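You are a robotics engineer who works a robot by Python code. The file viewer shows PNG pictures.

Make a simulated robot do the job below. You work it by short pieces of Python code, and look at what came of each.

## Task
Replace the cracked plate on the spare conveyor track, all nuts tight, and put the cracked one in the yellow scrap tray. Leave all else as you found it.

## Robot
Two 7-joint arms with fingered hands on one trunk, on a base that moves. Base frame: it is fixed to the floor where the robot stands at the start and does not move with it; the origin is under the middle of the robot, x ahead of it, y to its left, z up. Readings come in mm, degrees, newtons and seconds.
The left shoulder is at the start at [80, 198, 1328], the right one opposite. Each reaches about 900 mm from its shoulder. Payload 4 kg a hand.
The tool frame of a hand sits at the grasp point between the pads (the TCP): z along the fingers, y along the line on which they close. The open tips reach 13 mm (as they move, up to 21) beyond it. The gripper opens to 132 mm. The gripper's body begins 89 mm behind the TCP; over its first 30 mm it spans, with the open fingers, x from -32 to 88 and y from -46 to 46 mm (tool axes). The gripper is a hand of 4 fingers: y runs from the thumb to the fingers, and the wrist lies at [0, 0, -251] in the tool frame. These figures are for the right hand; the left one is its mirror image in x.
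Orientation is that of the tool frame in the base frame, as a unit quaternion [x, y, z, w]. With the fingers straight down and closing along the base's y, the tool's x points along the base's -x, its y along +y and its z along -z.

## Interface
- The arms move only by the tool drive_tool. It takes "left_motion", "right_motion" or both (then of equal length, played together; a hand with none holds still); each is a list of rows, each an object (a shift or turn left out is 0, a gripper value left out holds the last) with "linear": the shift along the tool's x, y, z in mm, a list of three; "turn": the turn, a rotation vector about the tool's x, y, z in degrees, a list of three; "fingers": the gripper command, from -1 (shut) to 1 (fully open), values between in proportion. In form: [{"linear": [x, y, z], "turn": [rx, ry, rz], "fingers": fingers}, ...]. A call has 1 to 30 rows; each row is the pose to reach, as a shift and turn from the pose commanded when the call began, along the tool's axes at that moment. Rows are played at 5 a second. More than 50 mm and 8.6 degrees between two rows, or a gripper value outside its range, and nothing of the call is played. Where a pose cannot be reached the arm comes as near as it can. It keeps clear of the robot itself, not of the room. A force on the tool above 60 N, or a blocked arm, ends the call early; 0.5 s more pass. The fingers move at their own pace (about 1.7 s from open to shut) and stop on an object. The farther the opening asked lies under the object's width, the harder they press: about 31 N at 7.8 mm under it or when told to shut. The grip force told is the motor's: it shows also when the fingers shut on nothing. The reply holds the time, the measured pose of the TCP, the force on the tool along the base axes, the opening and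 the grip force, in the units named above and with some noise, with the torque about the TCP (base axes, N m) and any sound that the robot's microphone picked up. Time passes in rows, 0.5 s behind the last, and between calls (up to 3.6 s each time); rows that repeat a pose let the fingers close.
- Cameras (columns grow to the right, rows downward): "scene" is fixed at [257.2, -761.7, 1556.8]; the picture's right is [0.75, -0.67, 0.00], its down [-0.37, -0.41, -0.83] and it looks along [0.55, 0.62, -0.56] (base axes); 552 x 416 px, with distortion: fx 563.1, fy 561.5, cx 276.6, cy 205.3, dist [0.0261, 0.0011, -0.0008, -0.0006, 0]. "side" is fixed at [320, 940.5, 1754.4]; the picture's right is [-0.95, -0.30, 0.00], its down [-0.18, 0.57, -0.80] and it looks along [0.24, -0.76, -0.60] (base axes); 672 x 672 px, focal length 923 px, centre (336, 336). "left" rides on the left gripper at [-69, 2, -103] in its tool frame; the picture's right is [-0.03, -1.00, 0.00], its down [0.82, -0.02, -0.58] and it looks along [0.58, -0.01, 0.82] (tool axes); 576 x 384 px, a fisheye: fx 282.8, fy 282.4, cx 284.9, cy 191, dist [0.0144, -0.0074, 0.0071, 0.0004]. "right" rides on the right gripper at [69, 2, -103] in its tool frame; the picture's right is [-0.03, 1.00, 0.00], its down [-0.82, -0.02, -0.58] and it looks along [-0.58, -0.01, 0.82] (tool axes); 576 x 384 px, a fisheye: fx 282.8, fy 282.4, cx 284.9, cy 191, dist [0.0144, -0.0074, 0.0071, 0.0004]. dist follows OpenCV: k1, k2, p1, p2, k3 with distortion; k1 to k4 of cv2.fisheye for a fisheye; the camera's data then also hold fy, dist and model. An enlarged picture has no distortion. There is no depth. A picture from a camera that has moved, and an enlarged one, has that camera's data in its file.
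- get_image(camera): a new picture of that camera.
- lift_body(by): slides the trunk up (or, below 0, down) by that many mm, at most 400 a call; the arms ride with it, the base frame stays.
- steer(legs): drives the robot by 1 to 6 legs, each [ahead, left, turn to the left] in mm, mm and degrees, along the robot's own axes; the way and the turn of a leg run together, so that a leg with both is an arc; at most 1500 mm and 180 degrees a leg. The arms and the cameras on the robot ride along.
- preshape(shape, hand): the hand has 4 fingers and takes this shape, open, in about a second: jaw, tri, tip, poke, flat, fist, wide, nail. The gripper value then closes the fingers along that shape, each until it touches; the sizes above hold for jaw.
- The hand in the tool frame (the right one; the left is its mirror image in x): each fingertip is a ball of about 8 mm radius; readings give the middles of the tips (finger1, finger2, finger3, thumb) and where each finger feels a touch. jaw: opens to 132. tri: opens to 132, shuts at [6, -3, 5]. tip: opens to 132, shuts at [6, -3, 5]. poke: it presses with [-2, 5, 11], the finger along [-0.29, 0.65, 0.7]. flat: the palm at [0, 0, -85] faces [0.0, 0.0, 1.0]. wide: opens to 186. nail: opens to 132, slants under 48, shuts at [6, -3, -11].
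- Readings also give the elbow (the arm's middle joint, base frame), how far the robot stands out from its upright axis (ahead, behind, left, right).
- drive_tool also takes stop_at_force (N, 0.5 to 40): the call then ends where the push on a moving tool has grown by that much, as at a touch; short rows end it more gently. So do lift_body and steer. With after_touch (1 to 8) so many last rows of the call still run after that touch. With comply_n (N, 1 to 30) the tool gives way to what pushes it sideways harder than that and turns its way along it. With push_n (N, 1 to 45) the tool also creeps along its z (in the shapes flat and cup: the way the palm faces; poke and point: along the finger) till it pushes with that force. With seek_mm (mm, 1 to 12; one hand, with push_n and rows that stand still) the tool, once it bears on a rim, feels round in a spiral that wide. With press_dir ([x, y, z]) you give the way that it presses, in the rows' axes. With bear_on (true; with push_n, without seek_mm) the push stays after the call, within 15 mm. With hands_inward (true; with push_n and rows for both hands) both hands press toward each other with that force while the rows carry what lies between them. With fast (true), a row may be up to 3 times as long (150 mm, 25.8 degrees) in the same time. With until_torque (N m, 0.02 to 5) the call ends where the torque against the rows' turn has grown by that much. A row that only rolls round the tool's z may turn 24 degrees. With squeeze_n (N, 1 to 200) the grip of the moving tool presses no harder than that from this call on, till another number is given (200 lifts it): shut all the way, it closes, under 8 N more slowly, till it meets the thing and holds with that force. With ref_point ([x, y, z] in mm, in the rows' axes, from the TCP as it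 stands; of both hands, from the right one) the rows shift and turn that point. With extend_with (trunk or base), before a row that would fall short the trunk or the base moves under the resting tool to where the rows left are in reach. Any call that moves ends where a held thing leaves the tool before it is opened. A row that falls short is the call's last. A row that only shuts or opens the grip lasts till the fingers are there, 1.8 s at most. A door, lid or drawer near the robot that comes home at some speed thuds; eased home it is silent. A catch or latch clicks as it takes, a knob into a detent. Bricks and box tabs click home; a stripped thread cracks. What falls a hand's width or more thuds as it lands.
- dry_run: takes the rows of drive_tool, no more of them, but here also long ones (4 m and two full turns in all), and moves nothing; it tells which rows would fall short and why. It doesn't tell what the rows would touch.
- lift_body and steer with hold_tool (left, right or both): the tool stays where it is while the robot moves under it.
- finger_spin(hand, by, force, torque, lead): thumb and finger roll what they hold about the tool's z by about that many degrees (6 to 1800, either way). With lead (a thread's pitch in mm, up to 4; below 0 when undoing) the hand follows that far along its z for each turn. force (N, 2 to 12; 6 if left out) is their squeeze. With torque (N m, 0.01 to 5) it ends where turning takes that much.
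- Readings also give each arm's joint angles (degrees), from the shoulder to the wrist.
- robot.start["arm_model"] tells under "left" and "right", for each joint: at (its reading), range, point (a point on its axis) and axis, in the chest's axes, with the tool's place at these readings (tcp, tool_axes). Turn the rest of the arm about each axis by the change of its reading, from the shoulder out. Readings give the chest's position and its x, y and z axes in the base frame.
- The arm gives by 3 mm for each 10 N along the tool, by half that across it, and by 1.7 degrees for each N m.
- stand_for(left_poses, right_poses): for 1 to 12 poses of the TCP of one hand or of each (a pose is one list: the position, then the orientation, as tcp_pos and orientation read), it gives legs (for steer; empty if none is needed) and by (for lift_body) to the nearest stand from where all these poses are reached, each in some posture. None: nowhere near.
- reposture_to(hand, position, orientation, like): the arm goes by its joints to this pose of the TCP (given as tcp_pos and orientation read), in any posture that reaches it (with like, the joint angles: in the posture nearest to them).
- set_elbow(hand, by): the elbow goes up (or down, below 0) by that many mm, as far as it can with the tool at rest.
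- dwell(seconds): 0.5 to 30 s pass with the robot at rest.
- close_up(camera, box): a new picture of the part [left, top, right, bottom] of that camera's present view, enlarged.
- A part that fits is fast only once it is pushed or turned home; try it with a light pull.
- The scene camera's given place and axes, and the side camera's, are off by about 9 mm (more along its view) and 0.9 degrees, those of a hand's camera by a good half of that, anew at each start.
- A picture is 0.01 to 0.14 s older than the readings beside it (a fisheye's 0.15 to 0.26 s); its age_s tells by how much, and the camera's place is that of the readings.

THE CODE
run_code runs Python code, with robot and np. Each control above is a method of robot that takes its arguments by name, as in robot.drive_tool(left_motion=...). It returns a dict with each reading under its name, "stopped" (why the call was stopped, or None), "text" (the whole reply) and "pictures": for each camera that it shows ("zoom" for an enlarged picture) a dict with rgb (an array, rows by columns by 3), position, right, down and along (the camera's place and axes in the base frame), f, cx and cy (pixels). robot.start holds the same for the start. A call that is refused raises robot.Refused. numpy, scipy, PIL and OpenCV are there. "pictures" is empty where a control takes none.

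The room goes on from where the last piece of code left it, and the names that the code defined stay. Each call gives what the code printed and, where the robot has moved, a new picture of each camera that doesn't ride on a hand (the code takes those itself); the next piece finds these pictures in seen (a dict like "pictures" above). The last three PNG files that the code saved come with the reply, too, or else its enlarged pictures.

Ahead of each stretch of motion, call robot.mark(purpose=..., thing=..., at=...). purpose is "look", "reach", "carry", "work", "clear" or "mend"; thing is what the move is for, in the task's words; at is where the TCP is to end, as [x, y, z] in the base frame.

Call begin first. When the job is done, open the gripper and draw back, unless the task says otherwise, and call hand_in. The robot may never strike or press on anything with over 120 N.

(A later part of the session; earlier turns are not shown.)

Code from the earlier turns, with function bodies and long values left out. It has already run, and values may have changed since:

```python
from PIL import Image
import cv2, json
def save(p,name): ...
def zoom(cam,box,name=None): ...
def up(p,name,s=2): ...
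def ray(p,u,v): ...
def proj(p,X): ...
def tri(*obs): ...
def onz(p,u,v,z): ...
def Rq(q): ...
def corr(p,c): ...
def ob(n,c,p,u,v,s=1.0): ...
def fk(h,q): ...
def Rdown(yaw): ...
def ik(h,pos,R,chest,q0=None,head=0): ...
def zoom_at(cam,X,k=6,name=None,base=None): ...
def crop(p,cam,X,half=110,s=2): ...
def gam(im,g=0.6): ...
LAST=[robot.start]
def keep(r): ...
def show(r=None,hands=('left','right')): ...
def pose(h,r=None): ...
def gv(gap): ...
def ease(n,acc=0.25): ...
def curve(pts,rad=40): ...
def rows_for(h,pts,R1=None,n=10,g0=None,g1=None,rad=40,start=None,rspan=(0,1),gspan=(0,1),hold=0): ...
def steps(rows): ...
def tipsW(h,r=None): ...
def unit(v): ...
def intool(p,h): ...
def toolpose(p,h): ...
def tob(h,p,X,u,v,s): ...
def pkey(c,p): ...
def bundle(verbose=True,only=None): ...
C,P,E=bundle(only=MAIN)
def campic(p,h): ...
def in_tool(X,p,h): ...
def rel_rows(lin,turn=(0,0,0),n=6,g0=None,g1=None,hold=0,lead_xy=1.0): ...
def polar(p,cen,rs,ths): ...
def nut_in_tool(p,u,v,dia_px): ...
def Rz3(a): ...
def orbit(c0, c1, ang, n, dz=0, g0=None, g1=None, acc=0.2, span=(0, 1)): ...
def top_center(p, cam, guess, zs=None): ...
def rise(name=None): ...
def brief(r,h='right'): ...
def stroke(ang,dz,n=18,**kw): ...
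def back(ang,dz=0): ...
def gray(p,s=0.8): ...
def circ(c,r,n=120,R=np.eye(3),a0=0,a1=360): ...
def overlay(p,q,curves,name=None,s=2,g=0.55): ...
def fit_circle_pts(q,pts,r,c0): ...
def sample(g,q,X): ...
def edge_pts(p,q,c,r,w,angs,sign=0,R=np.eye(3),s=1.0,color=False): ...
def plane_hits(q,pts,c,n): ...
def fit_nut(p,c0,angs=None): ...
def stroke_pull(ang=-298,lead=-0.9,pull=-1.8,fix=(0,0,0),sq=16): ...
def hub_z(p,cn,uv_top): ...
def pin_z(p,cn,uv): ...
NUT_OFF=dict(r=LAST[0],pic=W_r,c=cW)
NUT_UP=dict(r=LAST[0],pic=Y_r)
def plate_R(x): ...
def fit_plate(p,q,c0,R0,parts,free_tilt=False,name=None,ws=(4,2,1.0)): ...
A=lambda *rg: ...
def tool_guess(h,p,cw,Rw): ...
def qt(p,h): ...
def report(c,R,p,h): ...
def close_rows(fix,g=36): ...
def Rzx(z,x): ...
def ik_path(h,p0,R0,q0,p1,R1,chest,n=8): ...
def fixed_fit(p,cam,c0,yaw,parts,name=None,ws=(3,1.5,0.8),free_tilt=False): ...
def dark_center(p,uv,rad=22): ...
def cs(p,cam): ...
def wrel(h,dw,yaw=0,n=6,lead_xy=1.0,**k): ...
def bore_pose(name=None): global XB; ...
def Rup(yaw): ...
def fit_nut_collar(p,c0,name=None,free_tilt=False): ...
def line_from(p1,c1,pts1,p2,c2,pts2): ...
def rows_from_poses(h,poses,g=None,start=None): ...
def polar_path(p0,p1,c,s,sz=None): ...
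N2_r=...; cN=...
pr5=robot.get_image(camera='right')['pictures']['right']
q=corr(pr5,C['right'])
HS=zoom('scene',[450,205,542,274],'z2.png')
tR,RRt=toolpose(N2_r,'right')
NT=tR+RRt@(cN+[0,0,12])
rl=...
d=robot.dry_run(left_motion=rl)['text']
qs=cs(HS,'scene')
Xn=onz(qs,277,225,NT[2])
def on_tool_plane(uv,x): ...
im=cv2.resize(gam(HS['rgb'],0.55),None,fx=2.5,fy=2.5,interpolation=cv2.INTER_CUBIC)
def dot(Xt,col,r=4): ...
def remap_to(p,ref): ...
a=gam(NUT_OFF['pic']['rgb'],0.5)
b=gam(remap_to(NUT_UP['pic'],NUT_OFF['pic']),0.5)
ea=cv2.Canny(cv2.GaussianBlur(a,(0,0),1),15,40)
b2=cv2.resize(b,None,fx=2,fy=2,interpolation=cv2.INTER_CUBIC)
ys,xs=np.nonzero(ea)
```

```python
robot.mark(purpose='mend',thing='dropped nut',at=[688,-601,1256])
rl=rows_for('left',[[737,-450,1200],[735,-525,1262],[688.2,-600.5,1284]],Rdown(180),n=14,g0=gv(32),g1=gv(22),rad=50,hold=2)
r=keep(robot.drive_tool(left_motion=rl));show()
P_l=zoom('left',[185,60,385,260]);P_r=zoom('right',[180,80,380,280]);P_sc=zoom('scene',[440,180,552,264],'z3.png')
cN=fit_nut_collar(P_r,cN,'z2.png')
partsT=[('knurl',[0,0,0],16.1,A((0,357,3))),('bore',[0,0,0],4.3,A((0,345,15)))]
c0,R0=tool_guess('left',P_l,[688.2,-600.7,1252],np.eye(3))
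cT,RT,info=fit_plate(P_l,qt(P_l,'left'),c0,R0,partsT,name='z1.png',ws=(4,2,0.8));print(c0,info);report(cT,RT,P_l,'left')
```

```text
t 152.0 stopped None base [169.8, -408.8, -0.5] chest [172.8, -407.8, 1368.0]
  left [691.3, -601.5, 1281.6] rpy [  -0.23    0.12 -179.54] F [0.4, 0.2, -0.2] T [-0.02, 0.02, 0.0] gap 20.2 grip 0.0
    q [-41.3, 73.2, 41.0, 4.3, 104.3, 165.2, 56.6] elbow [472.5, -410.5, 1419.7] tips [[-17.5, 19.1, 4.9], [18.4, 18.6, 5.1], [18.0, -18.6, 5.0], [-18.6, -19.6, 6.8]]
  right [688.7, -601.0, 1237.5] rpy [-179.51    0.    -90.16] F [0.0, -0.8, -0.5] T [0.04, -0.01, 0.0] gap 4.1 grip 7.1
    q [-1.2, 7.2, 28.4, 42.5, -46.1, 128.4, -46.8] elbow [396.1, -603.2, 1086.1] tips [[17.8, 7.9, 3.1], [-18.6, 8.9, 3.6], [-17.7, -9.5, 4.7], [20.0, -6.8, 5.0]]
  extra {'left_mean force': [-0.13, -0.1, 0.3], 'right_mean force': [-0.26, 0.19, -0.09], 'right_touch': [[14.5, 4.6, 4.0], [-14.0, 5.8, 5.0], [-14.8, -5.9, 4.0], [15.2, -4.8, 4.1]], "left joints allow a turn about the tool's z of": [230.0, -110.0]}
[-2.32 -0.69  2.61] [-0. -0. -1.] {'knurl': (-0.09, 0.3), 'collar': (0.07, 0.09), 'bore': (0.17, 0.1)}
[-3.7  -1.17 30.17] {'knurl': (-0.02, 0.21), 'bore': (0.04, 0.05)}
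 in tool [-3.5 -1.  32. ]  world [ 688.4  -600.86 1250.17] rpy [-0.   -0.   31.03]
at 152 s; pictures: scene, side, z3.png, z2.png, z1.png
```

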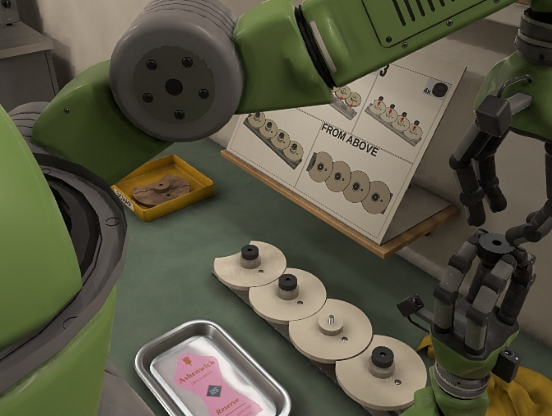

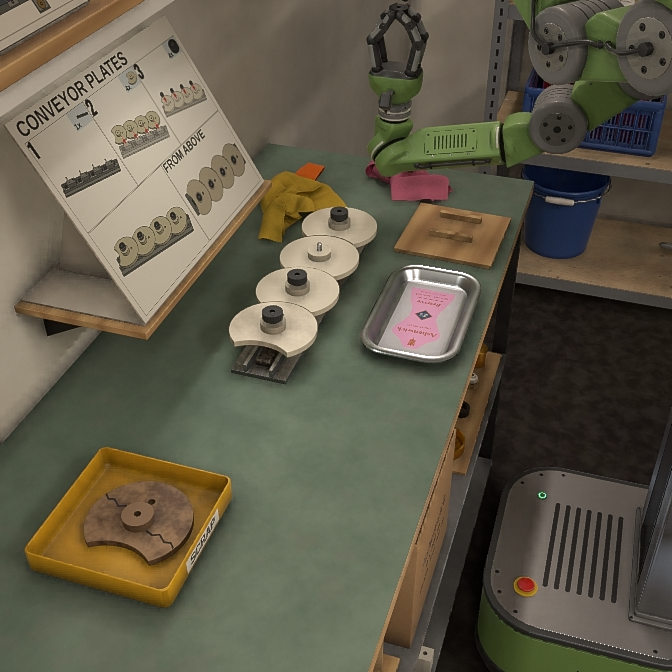

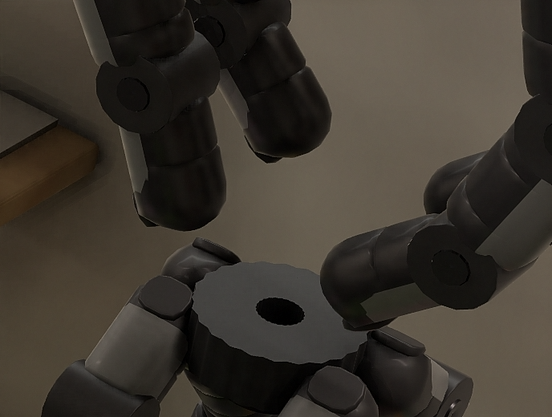

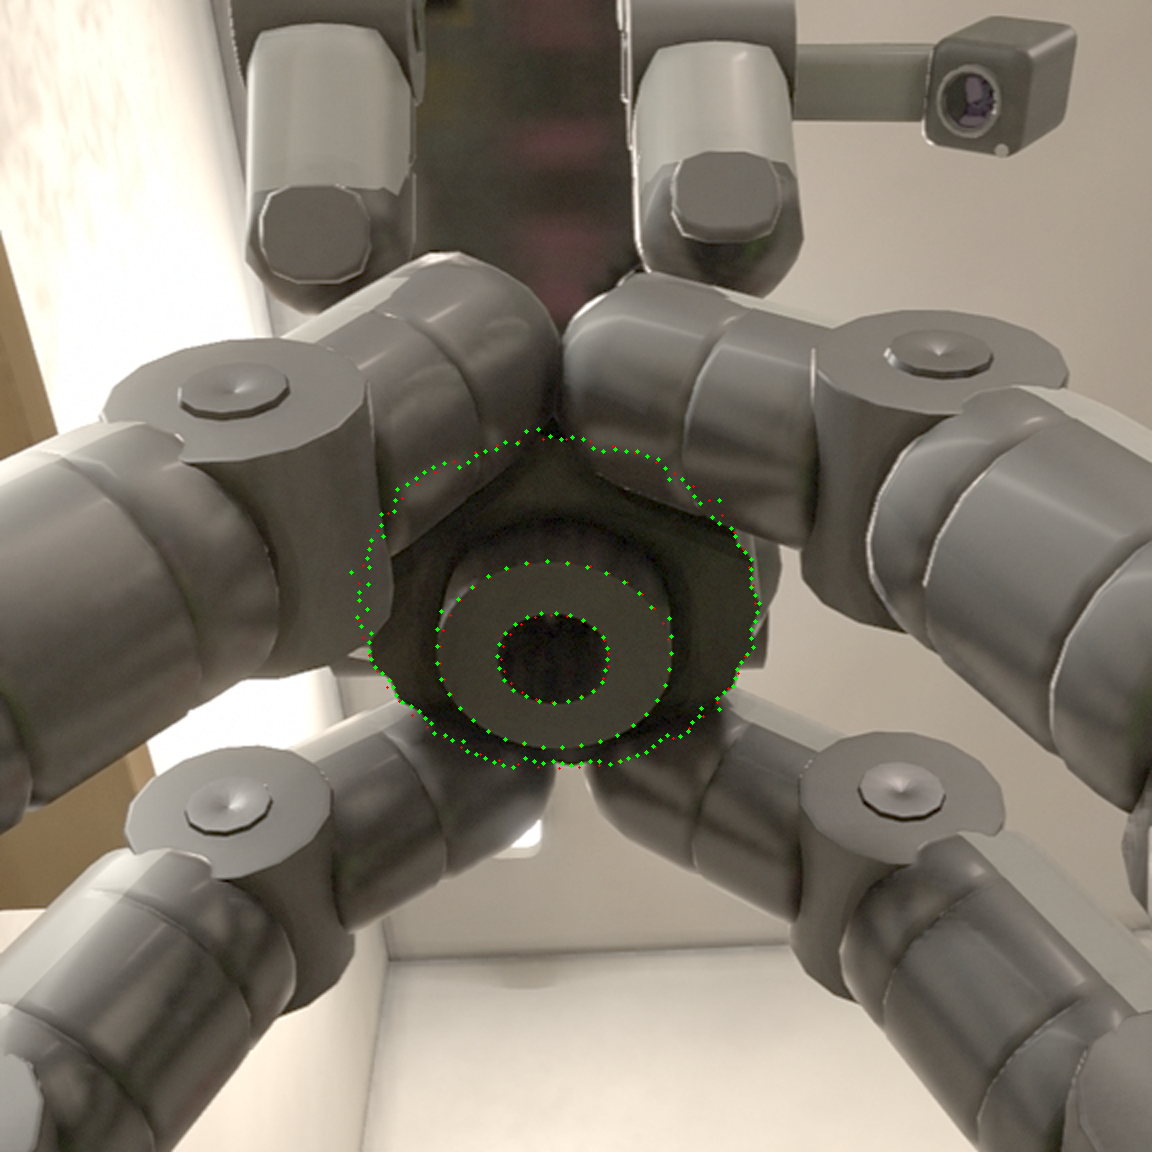

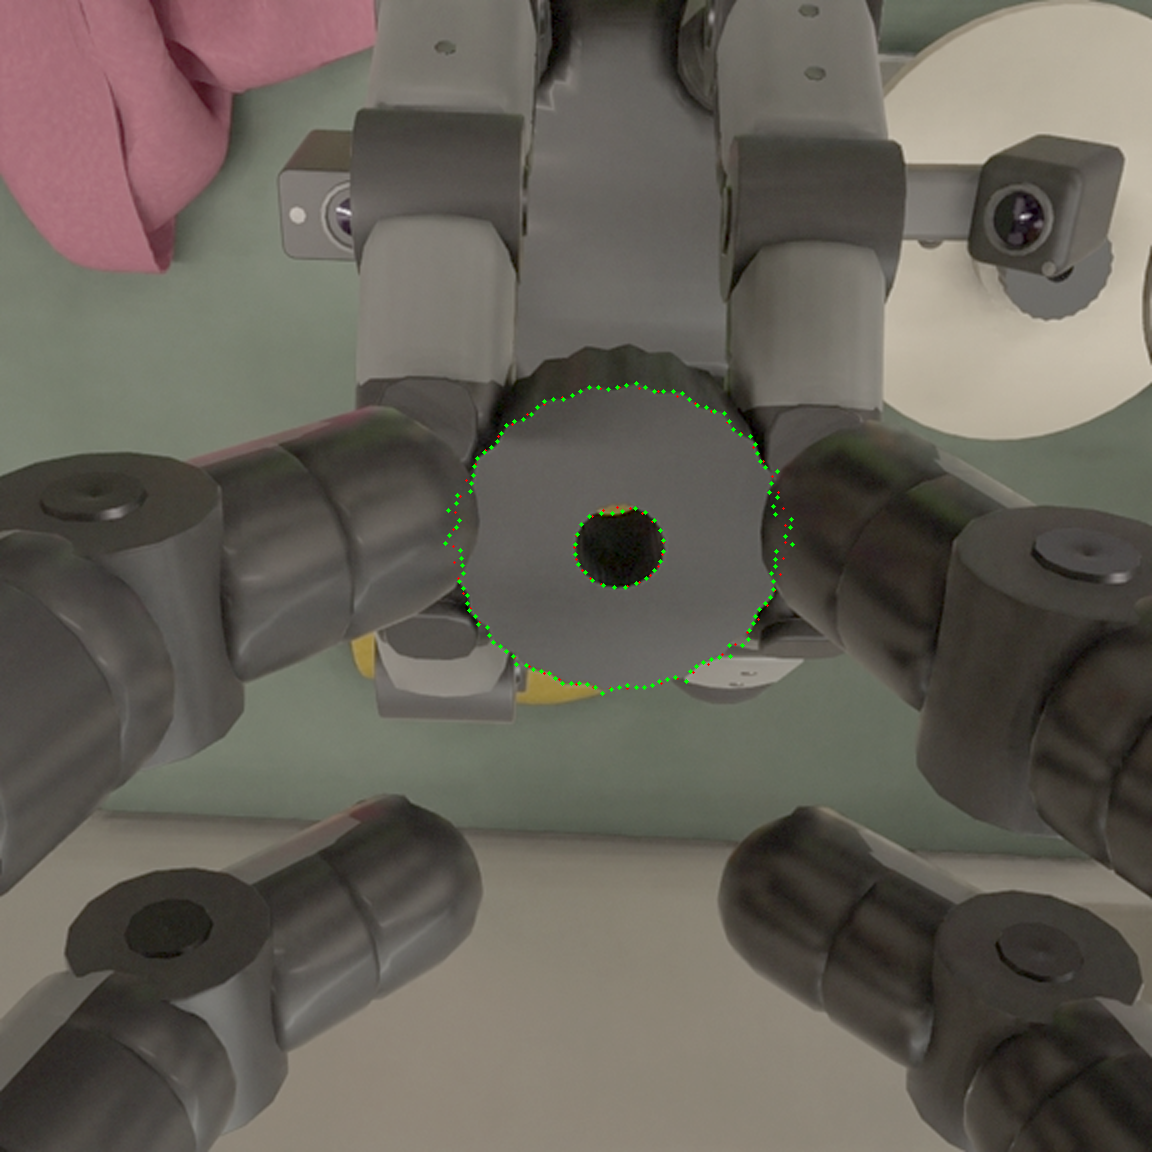

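```python
r=keep(robot.drive_tool(left_motion=rel_rows([-2.6,-0.8,29],n=8,g0=gv(22),g1=gv(9),lead_xy=0.35),stop_at_force=1.6));show()
Q_l=zoom('left',[185,90,385,290]);Q_r=zoom('right',[180,80,380,280]);Q2_sc=zoom('scene',[450,205,542,274])
Image.fromarray(cv2.resize(gam(Q2_sc['rgb'],0.55),None,fx=2,fy=2,interpolation=cv2.INTER_CUBIC)).save('z3.png')
cN=fit_nut_collar(Q_r,cN,'z2.png')
zz=32-(1281.6-r['left_tcp_pos'][2])
cT,RT,info=fit_plate(Q_l,qt(Q_l,'left'),[0,0,zz],RT,partsT,name='z1.png',ws=(4,2,0.8));print(zz,info);report(cT,RT,Q_l,'left')
```

```text
t 153.9 stopped stopped in row 7 (left hand): the force on the tool changed by as much as was asked; the commanded pose now lies on the row's line, as far along as the tool got base [169.8, -408.8, -0.5] chest [172.7, -407.6, 1368.0]
  left [688.1, -601.0, 1260.2] rpy [  -0.34    0.12 -179.54] F [0.9, 1.2, 0.7] T [0.03, 0.03, -0.02] gap 8.3 grip 12.8
    q [-41.5, 67.3, 45.1, 6.0, 104.4, 165.0, 56.9] elbow [470.9, -409.5, 1399.0] tips [[-18.2, 3.4, 2.0], [17.1, 6.2, 3.8], [17.8, -5.1, 2.6], [-19.4, -7.5, 3.1]]
  right [688.2, -601.2, 1237.6] rpy [-179.51    0.    -90.  ] F [-1.4, -1.4, -1.1] T [-0.02, -0.01, 0.03] gap 4.6 grip 8.3
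    q [-1.2, 7.2, 28.3, 42.6, -46.1, 128.5, -46.8] elbow [396.1, -603.2, 1086.1] tips [[17.8, 7.9, 3.1], [-18.6, 8.9, 3.6], [-17.7, -9.5, 4.7], [19.7, -6.8, 4.2]]
  extra {'right_touch': [[14.9, 4.8, 3.8], [-14.6, 5.7, 4.3], [-14.5, -6.1, 5.1], [15.2, -5.2, 3.4]], "left joints allow a turn about the tool's z of": [230.0, -110.0], 'stopped in row 7 (left hand)': "the force on the tool changed by as much as was asked; the commanded pose now lies on the row's line, as far along as the tool got"}
[-1.87 -0.75  1.6 ] [-0. -0. -1.] {'knurl': (-0.1, 0.34), 'collar': (-0.02, 0.13), 'bore': (0.1, 0.12)}
10.600000000000136 {'knurl': (0.02, 0.3), 'bore': (-0.02, 0.13)}
 in tool [-0.94  0.89 10.99]  world [ 688.65 -601.32 1250.1 ] rpy [ 0.08 -0.1  -1.66]
at 154 s; pictures: scene, side, z3.png, z2.png, z1.png
```

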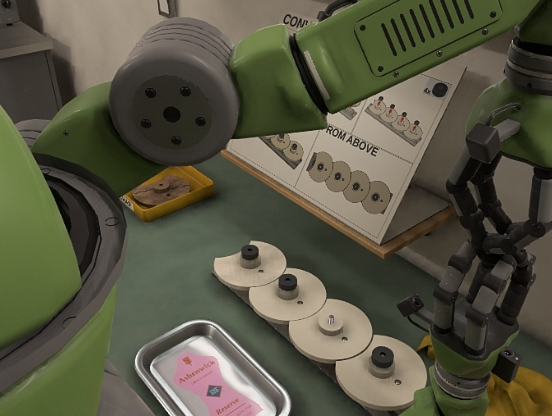

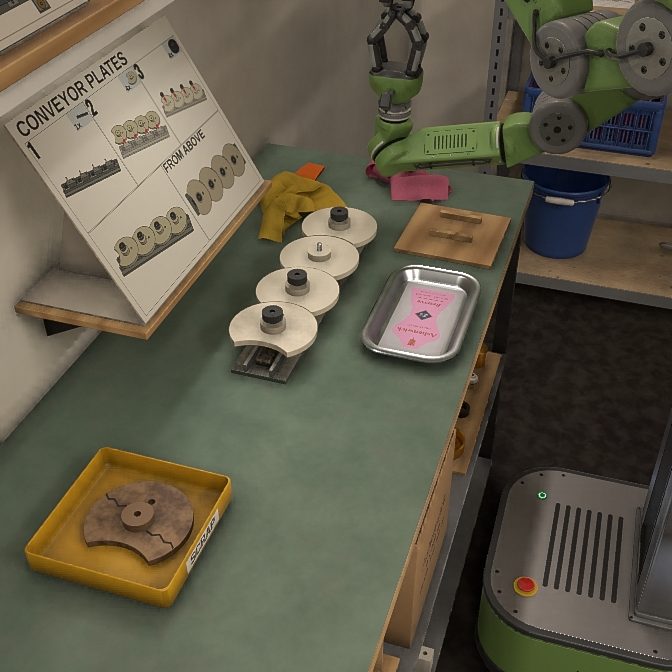

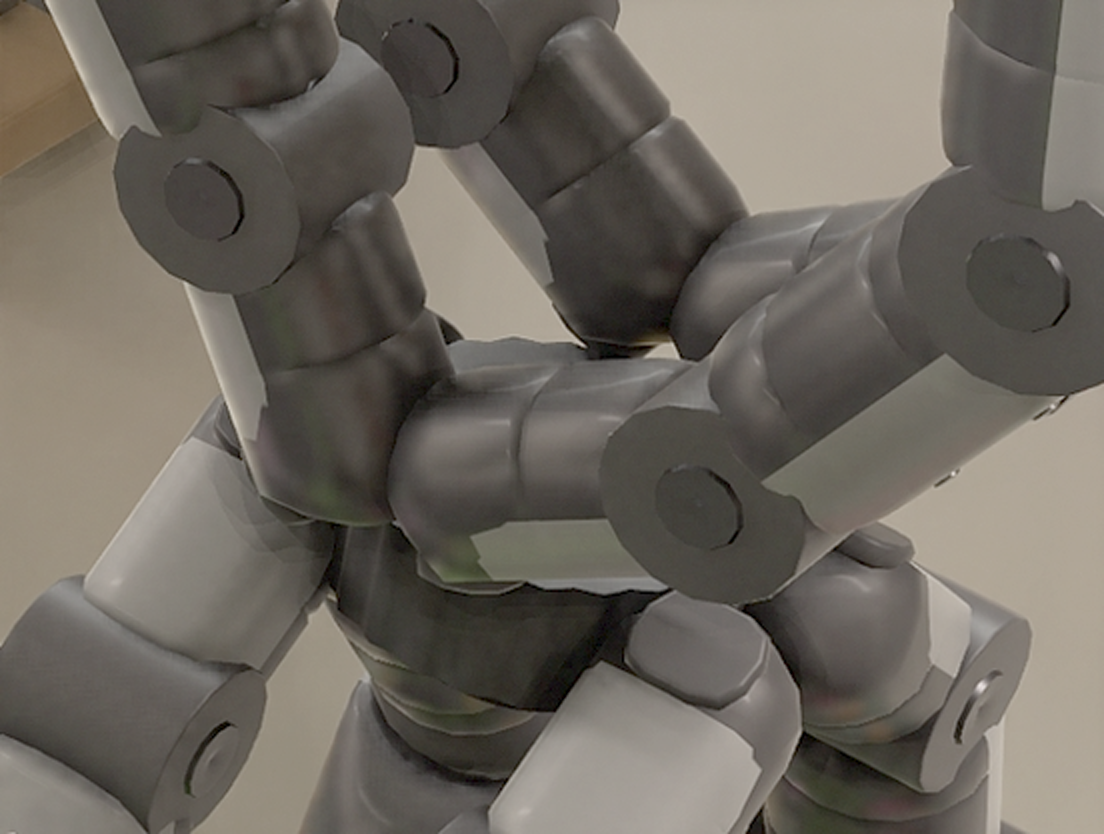

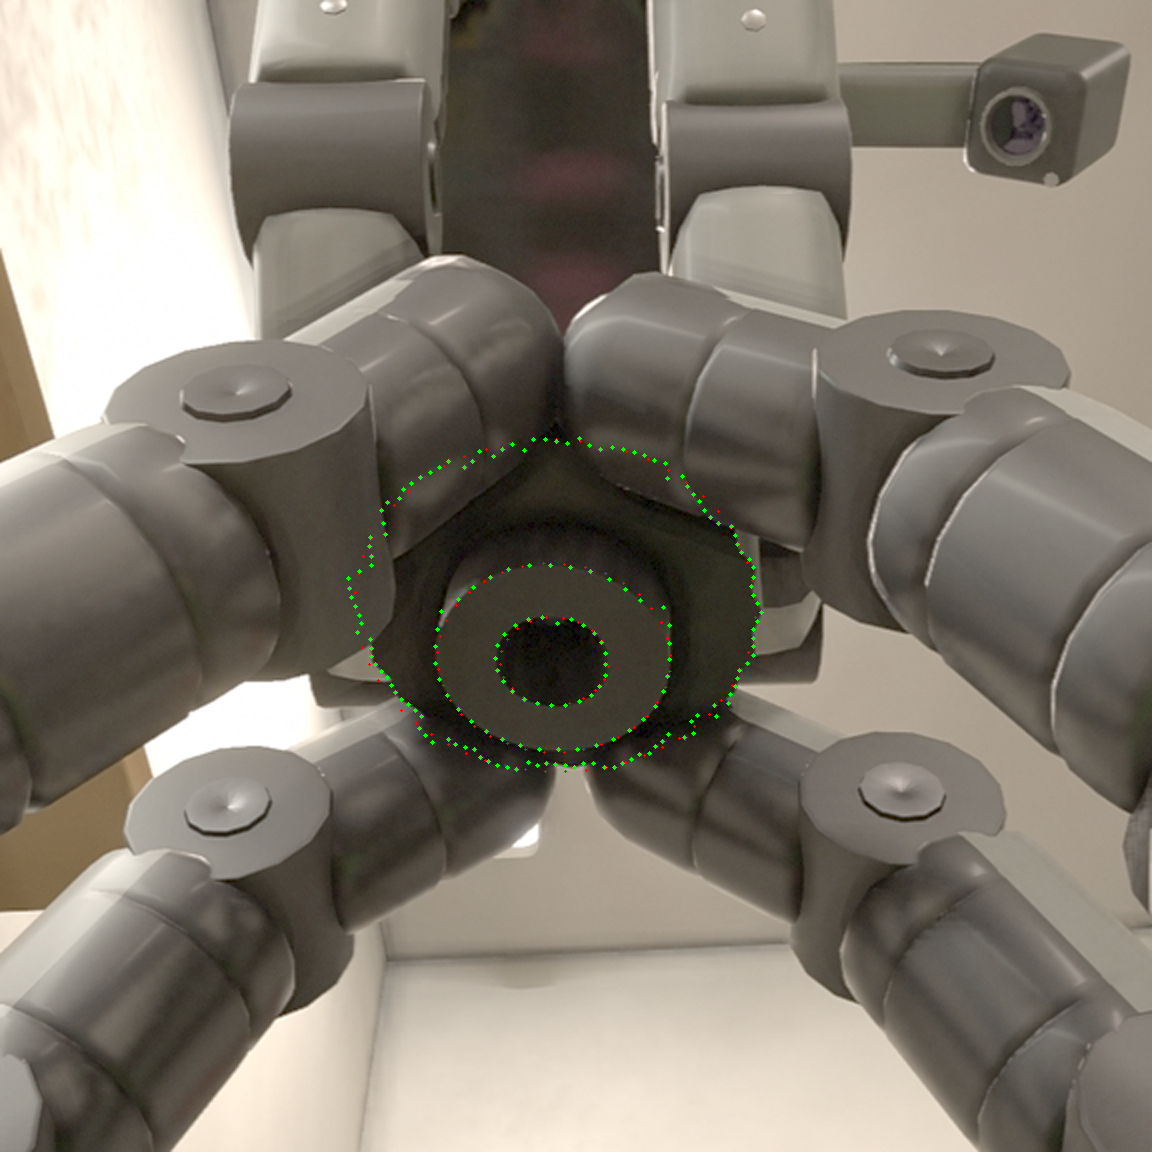

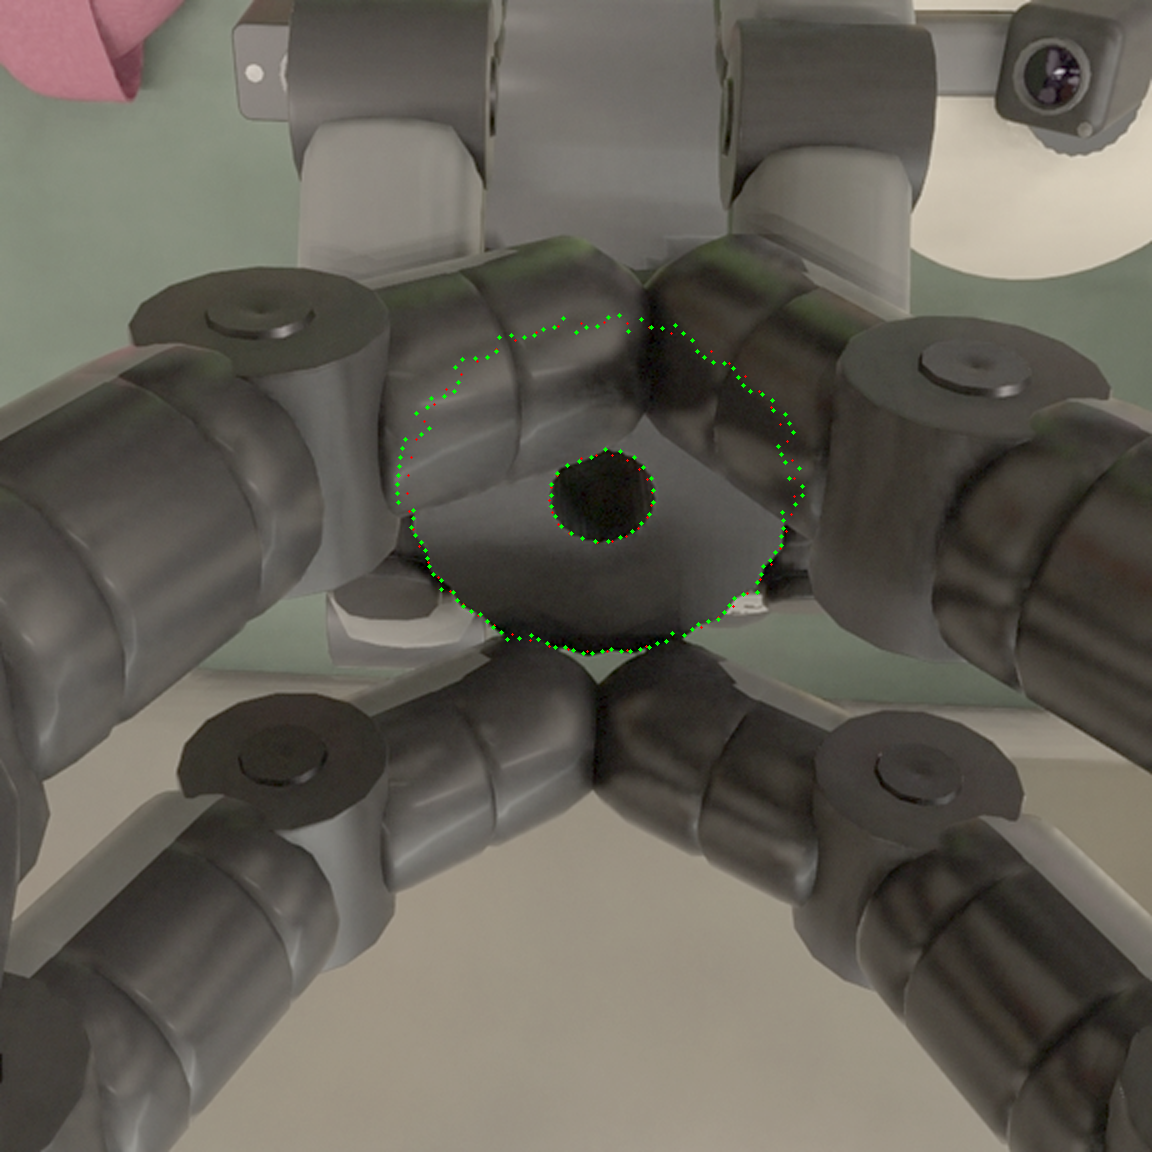

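```python
rows=[{'linear':[0,0,-4],'turn':[0,0,0]},{'linear':[0,0,-9],'turn':[0,0,0],'fingers':gv(16)}]
o=orbit((-0.6,0.3),(-17.2,0),-89.5,13,g0=gv(20),g1=gv(46))
for x in o: x['linear'][2]=-11.0
rows+=o+[dict(o[-1])]
print(steps(rows));d=robot.dry_run(left_motion=rows)['text'];print(d)
if 'short' not in d:
    r=keep(robot.drive_tool(left_motion=rows));show()
    Q_l=zoom('left',[185,40,385,240]);Q_r=zoom('right',[180,80,380,280]);Q2_sc=zoom('scene',[440,180,552,264])
    Image.fromarray(cv2.resize(gam(Q2_sc['rgb'],0.55),None,fx=2,fy=2,interpolation=cv2.INTER_CUBIC)).save('z3.png')
    cN=fit_nut_collar(Q_r,cN,'z2.png')
    cT,RT,info=fit_plate(Q_l,qt(Q_l,'left'),[-17,0,22],RT,partsT,name='z1.png',ws=(4,2,0.8));print(info);report(cT,RT,Q_l,'left')
```

```text
(np.float64(5.0), np.float64(8.3))
left hand would fall short: row 14, 15, 16 (row 14: joint 4, 6 at its end (1 is at the shoulder); short by 5.0 mm and 5.0 degrees; the last pose is in reach with the trunk moved by 50.0 mm; with extend_with the robot looks for a place from which the rows are in reach)
left fingertips at the last pose, as now bent (base frame): [[691.0, -601.0, 1271.0], [694.0, -565.0, 1269.0], [683.0, -565.0, 1270.0], [680.0, -602.0, 1269.0]]
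at 154 s; pictures: scene, side
```

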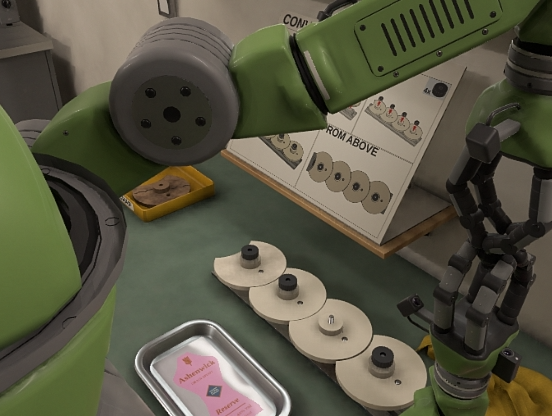

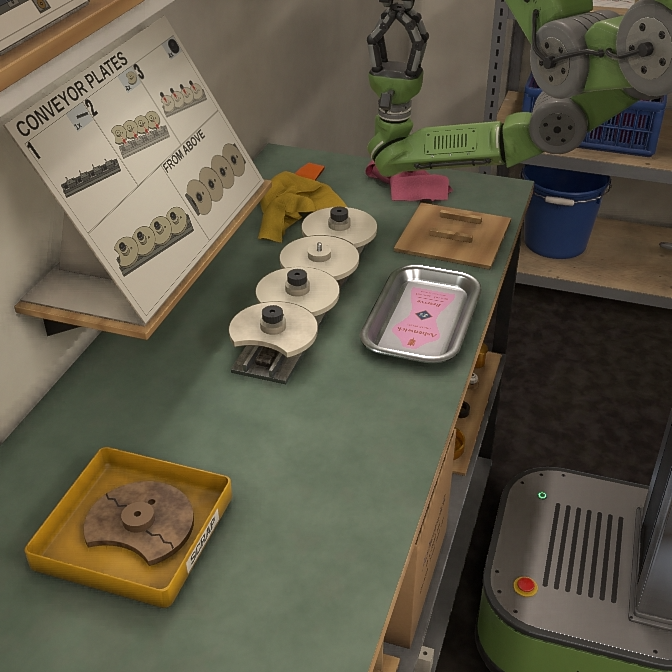

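```python
rl=[{'linear':[0,0,0],'turn':[0,0,0]},{'linear':[0,0,0],'turn':[0,0,0],'fingers':gv(16)}]+orbit((0,0),(0,0),-89.5,13,g0=gv(20),g1=gv(46));rl.append(dict(rl[-1]))
rr=[{'linear':[0,0,-5]},{'linear':[0,0,-10]}]+[{'linear':[round(-16.9*s,2),round(0.4*s,2),round(-10-3*s,2)]} for s in ease(10)];rr+=[dict(rr[-1])]*(len(rl)-len(rr))
d=robot.dry_run(left_motion=rl,right_motion=rr)['text'];print(d)
if 'short' not in d:
    r=keep(robot.drive_tool(left_motion=rl,right_motion=rr));show()
    Q_l=zoom('left',[185,40,385,240]);Q_r=zoom('right',[180,80,380,280]);Q2_sc=zoom('scene',[440,190,552,274])
    Image.fromarray(cv2.resize(gam(Q2_sc['rgb'],0.55),None,fx=2,fy=2,interpolation=cv2.INTER_CUBIC)).save('z3.png')
    cN=fit_nut_collar(Q_r,cN,'z2.png')
    cT,RT,info=fit_plate(Q_l,qt(Q_l,'left'),[-17,0,24],RT,partsT,name='z1.png',ws=(4,2,0.8));print(info);report(cT,RT,Q_l,'left')
```

```text
every row is in reach
left fingertips at the last pose, as now bent (base frame): [[691.0, -618.0, 1260.0], [694.0, -582.0, 1258.0], [683.0, -582.0, 1259.0], [680.0, -619.0, 1258.0]]
right fingertips at the last pose, as now bent (base frame): [[680.0, -599.0, 1229.0], [679.0, -635.0, 1229.0], [697.0, -635.0, 1229.0], [695.0, -597.0, 1229.0]]
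t 158.0 stopped None base [169.8, -408.8, -0.5] chest [172.9, -407.7, 1368.0]
  left [688.2, -601.0, 1260.5] rpy [  0.16  -0.16 -90.16] F [0.1, 0.1, 0.1] T [0.02, 0.0, 0.0] gap 45.1 grip 0.0
    q [-41.4, 66.7, 45.7, 6.3, 104.4, 165.2, 146.2] elbow [472.2, -407.8, 1398.1] tips [[-17.8, 30.9, 4.9], [17.8, 31.8, 5.1], [18.4, -31.6, 6.0], [-19.2, -30.6, 4.8]]
  right [688.0, -616.3, 1224.9] rpy [-179.51    0.    -90.16] F [0.0, -0.2, -0.4] T [0.0, 0.02, 0.0] gap 5.7 grip 7.3
    q [0.8, 9.4, 24.9, 41.6, -48.5, 132.1, -47.2] elbow [398.7, -607.5, 1086.4] tips [[17.8, 7.9, 3.1], [-18.6, 8.9, 3.6], [-17.7, -9.5, 4.7], [19.7, -6.8, 4.2]]
  extra {'right_touch': [[14.6, 5.1, 4.3], [-14.3, 7.1, 3.1], [-14.2, -6.7, 4.1], [14.7, -4.4, 3.2]], "left joints allow a turn about the tool's z of": [320.0, -20.0], "right joints allow a turn about the tool's z of": [240.0, -130.0]}
[-2.43 -0.85  2.41] [-0. -0. -1.] {'knurl': (-0.12, 0.34), 'collar': (0.06, 0.11), 'bore': (0.15, 0.09)}
{'knurl': (-0.01, 0.24), 'bore': (0.04, 0.04)}
 in tool [-16.8   -0.48  25.04]  world [ 689.04 -618.36 1235.75] rpy [-0.44 -0.02 65.03]
at 158 s; pictures: scene, side, z3.png, z2.png, z1.png
```

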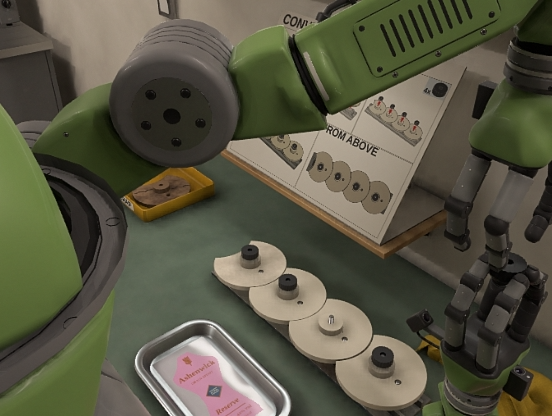

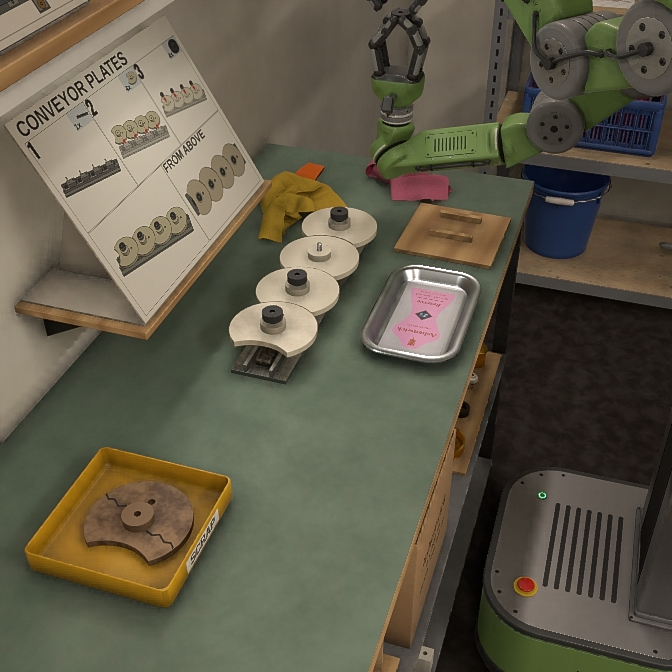

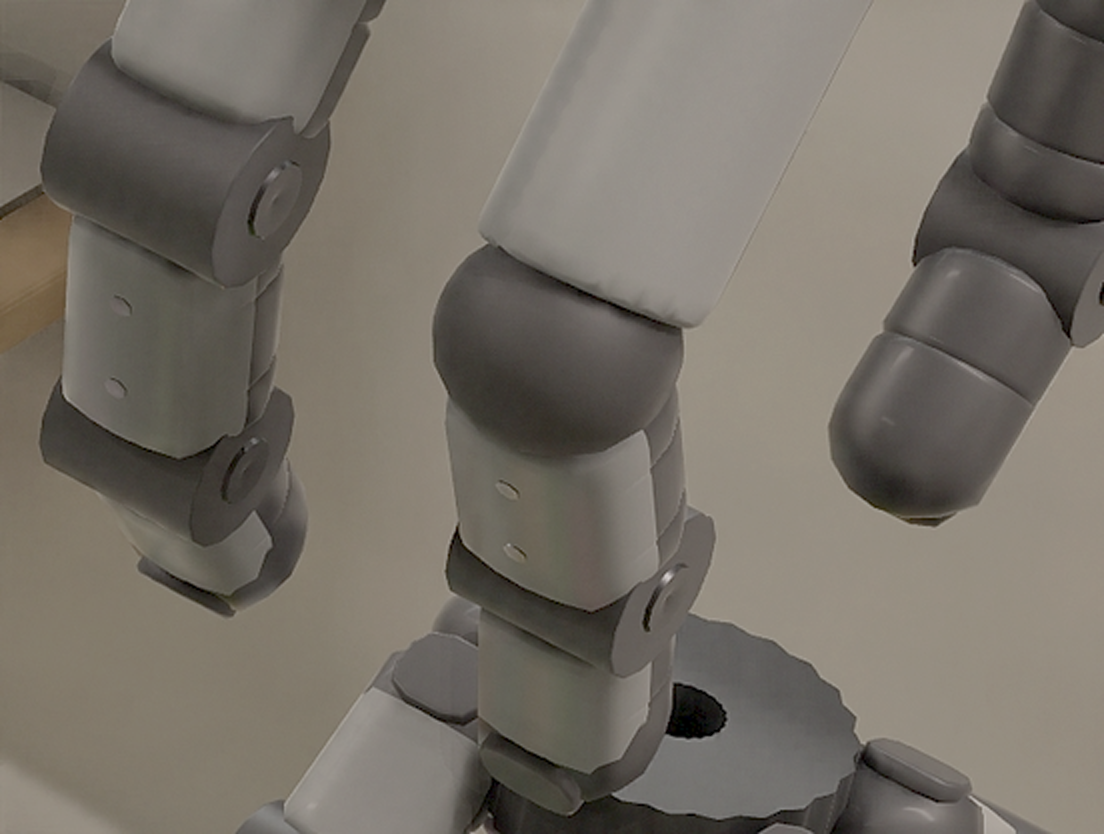

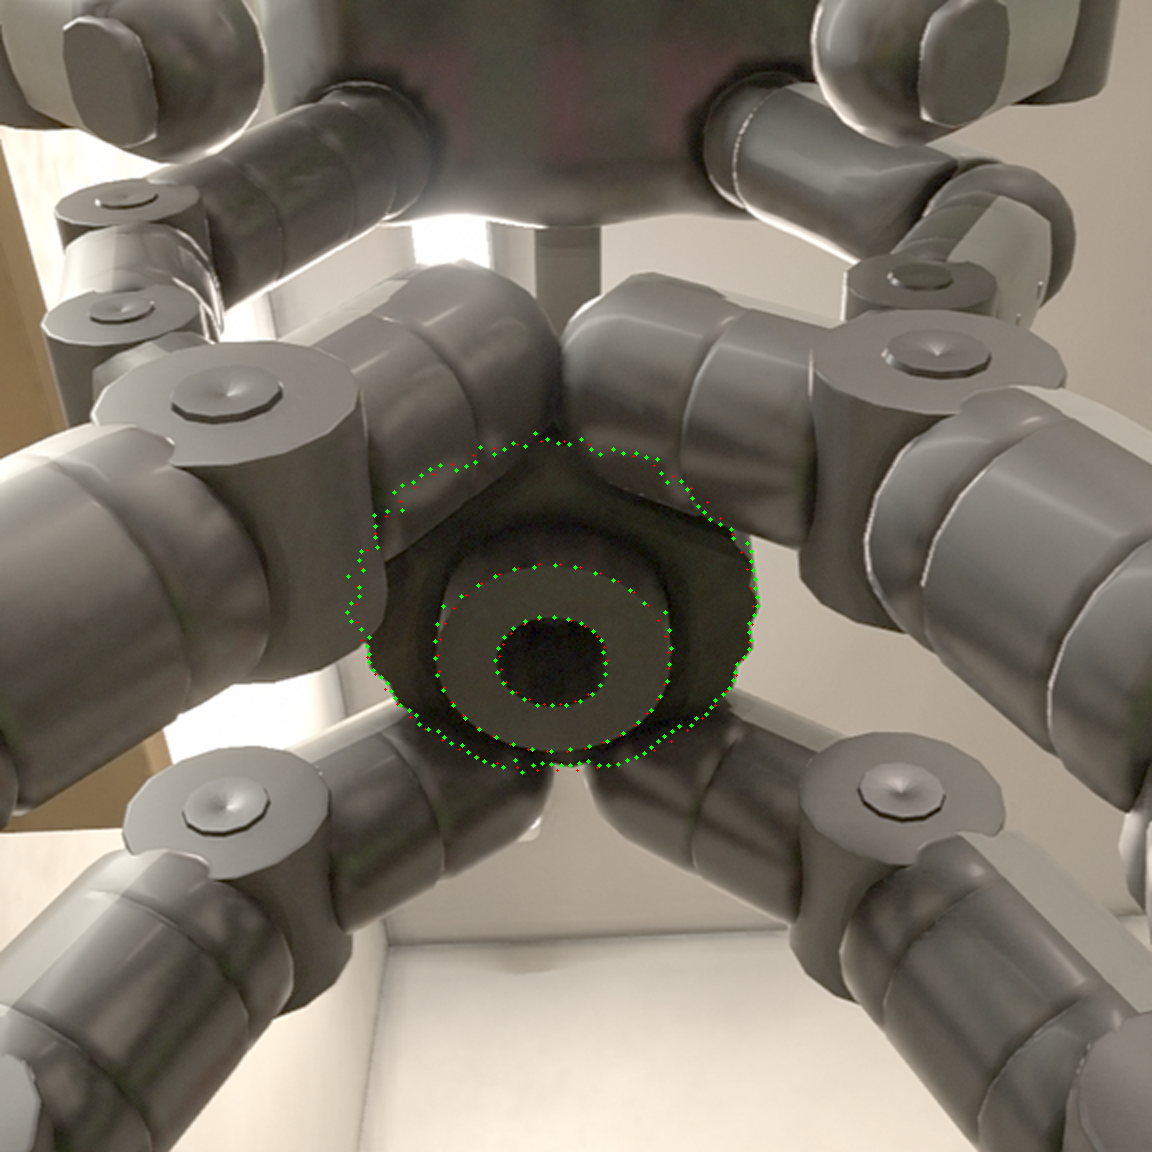

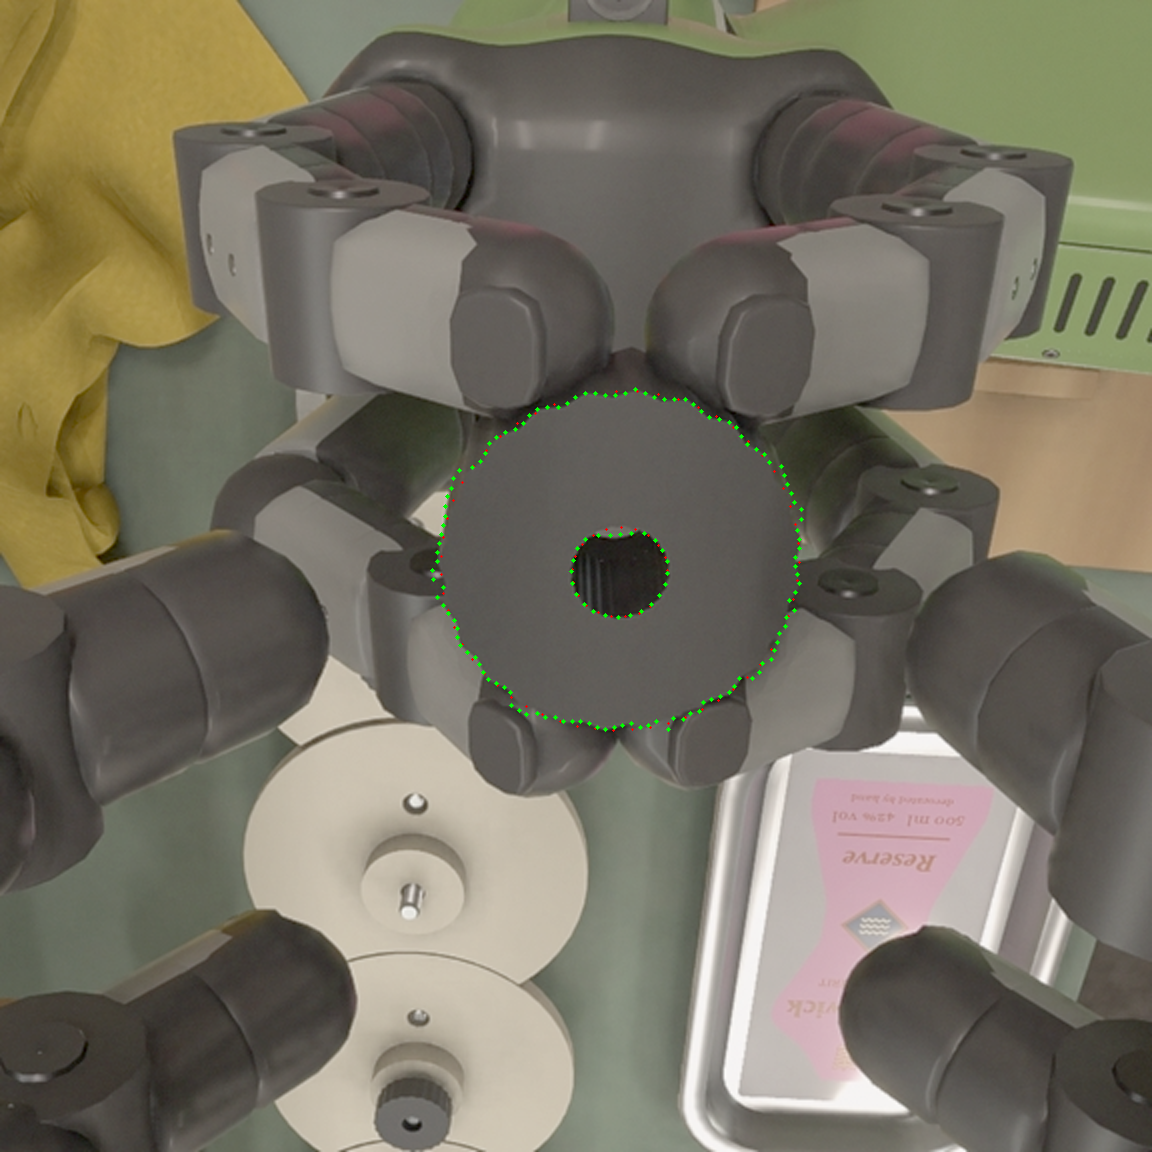

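```python
r=keep(robot.drive_tool(left_motion=rel_rows([0.3,-0.3,25.5],n=6,hold=1),stop_at_force=2.5));show()
Q_l=zoom('left',[185,60,385,260]);Q_r=zoom('right',[180,80,380,280],'z2.png');Q2_sc=zoom('scene',[440,215,552,299])
Image.fromarray(cv2.resize(gam(Q2_sc['rgb'],0.55),None,fx=2,fy=2,interpolation=cv2.INTER_CUBIC)).save('z3.png')
cT,RT,info=fit_plate(Q_l,qt(Q_l,'left'),[-17,0,0],RT,partsT,name='z1.png',ws=(4,2,0.8));print(info);report(cT,RT,Q_l,'left')
```

```text
t 159.9 stopped None base [169.8, -408.8, -0.5] chest [172.8, -407.8, 1368.0]
  left [688.5, -600.6, 1236.2] rpy [  0.16  -0.16 -90.16] F [-0.5, -0.4, 0.7] T [-0.01, 0.01, 0.02] gap 45.1 grip 0.1
    q [-41.3, 61.1, 47.1, 10.5, 104.8, 164.8, 146.6] elbow [471.4, -405.8, 1372.9] tips [[-17.8, 30.9, 4.9], [17.8, 31.8, 5.1], [18.4, -31.6, 6.0], [-19.2, -30.6, 4.8]]
  right [688.0, -616.4, 1224.9] rpy [-179.51    0.    -90.16] F [-0.6, 0.1, -0.2] T [0.02, 0.02, -0.01] gap 5.7 grip 6.7
    q [0.8, 9.4, 24.9, 41.6, -48.5, 132.2, -47.2] elbow [398.7, -607.5, 1086.4] tips [[17.8, 7.9, 3.1], [-18.6, 8.9, 3.6], [-17.7, -9.5, 4.7], [19.7, -6.8, 4.2]]
  extra {'right_touch': [[14.3, 5.5, 3.7], [-14.2, 5.6, 3.6], [-15.5, -7.7, 4.5], [14.9, -4.1, 3.0]], "left joints allow a turn about the tool's z of": [320.0, -20.0]}
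{'knurl': (0.01, 0.25), 'bore': (0.03, 0.04)}
 in tool [-16.09  -0.19   0.49]  world [ 689.57 -615.37 1234.31] rpy [-0.25 -0.3  16.15]
at 160 s; pictures: scene, side, z2.png, z3.png, z1.png
```

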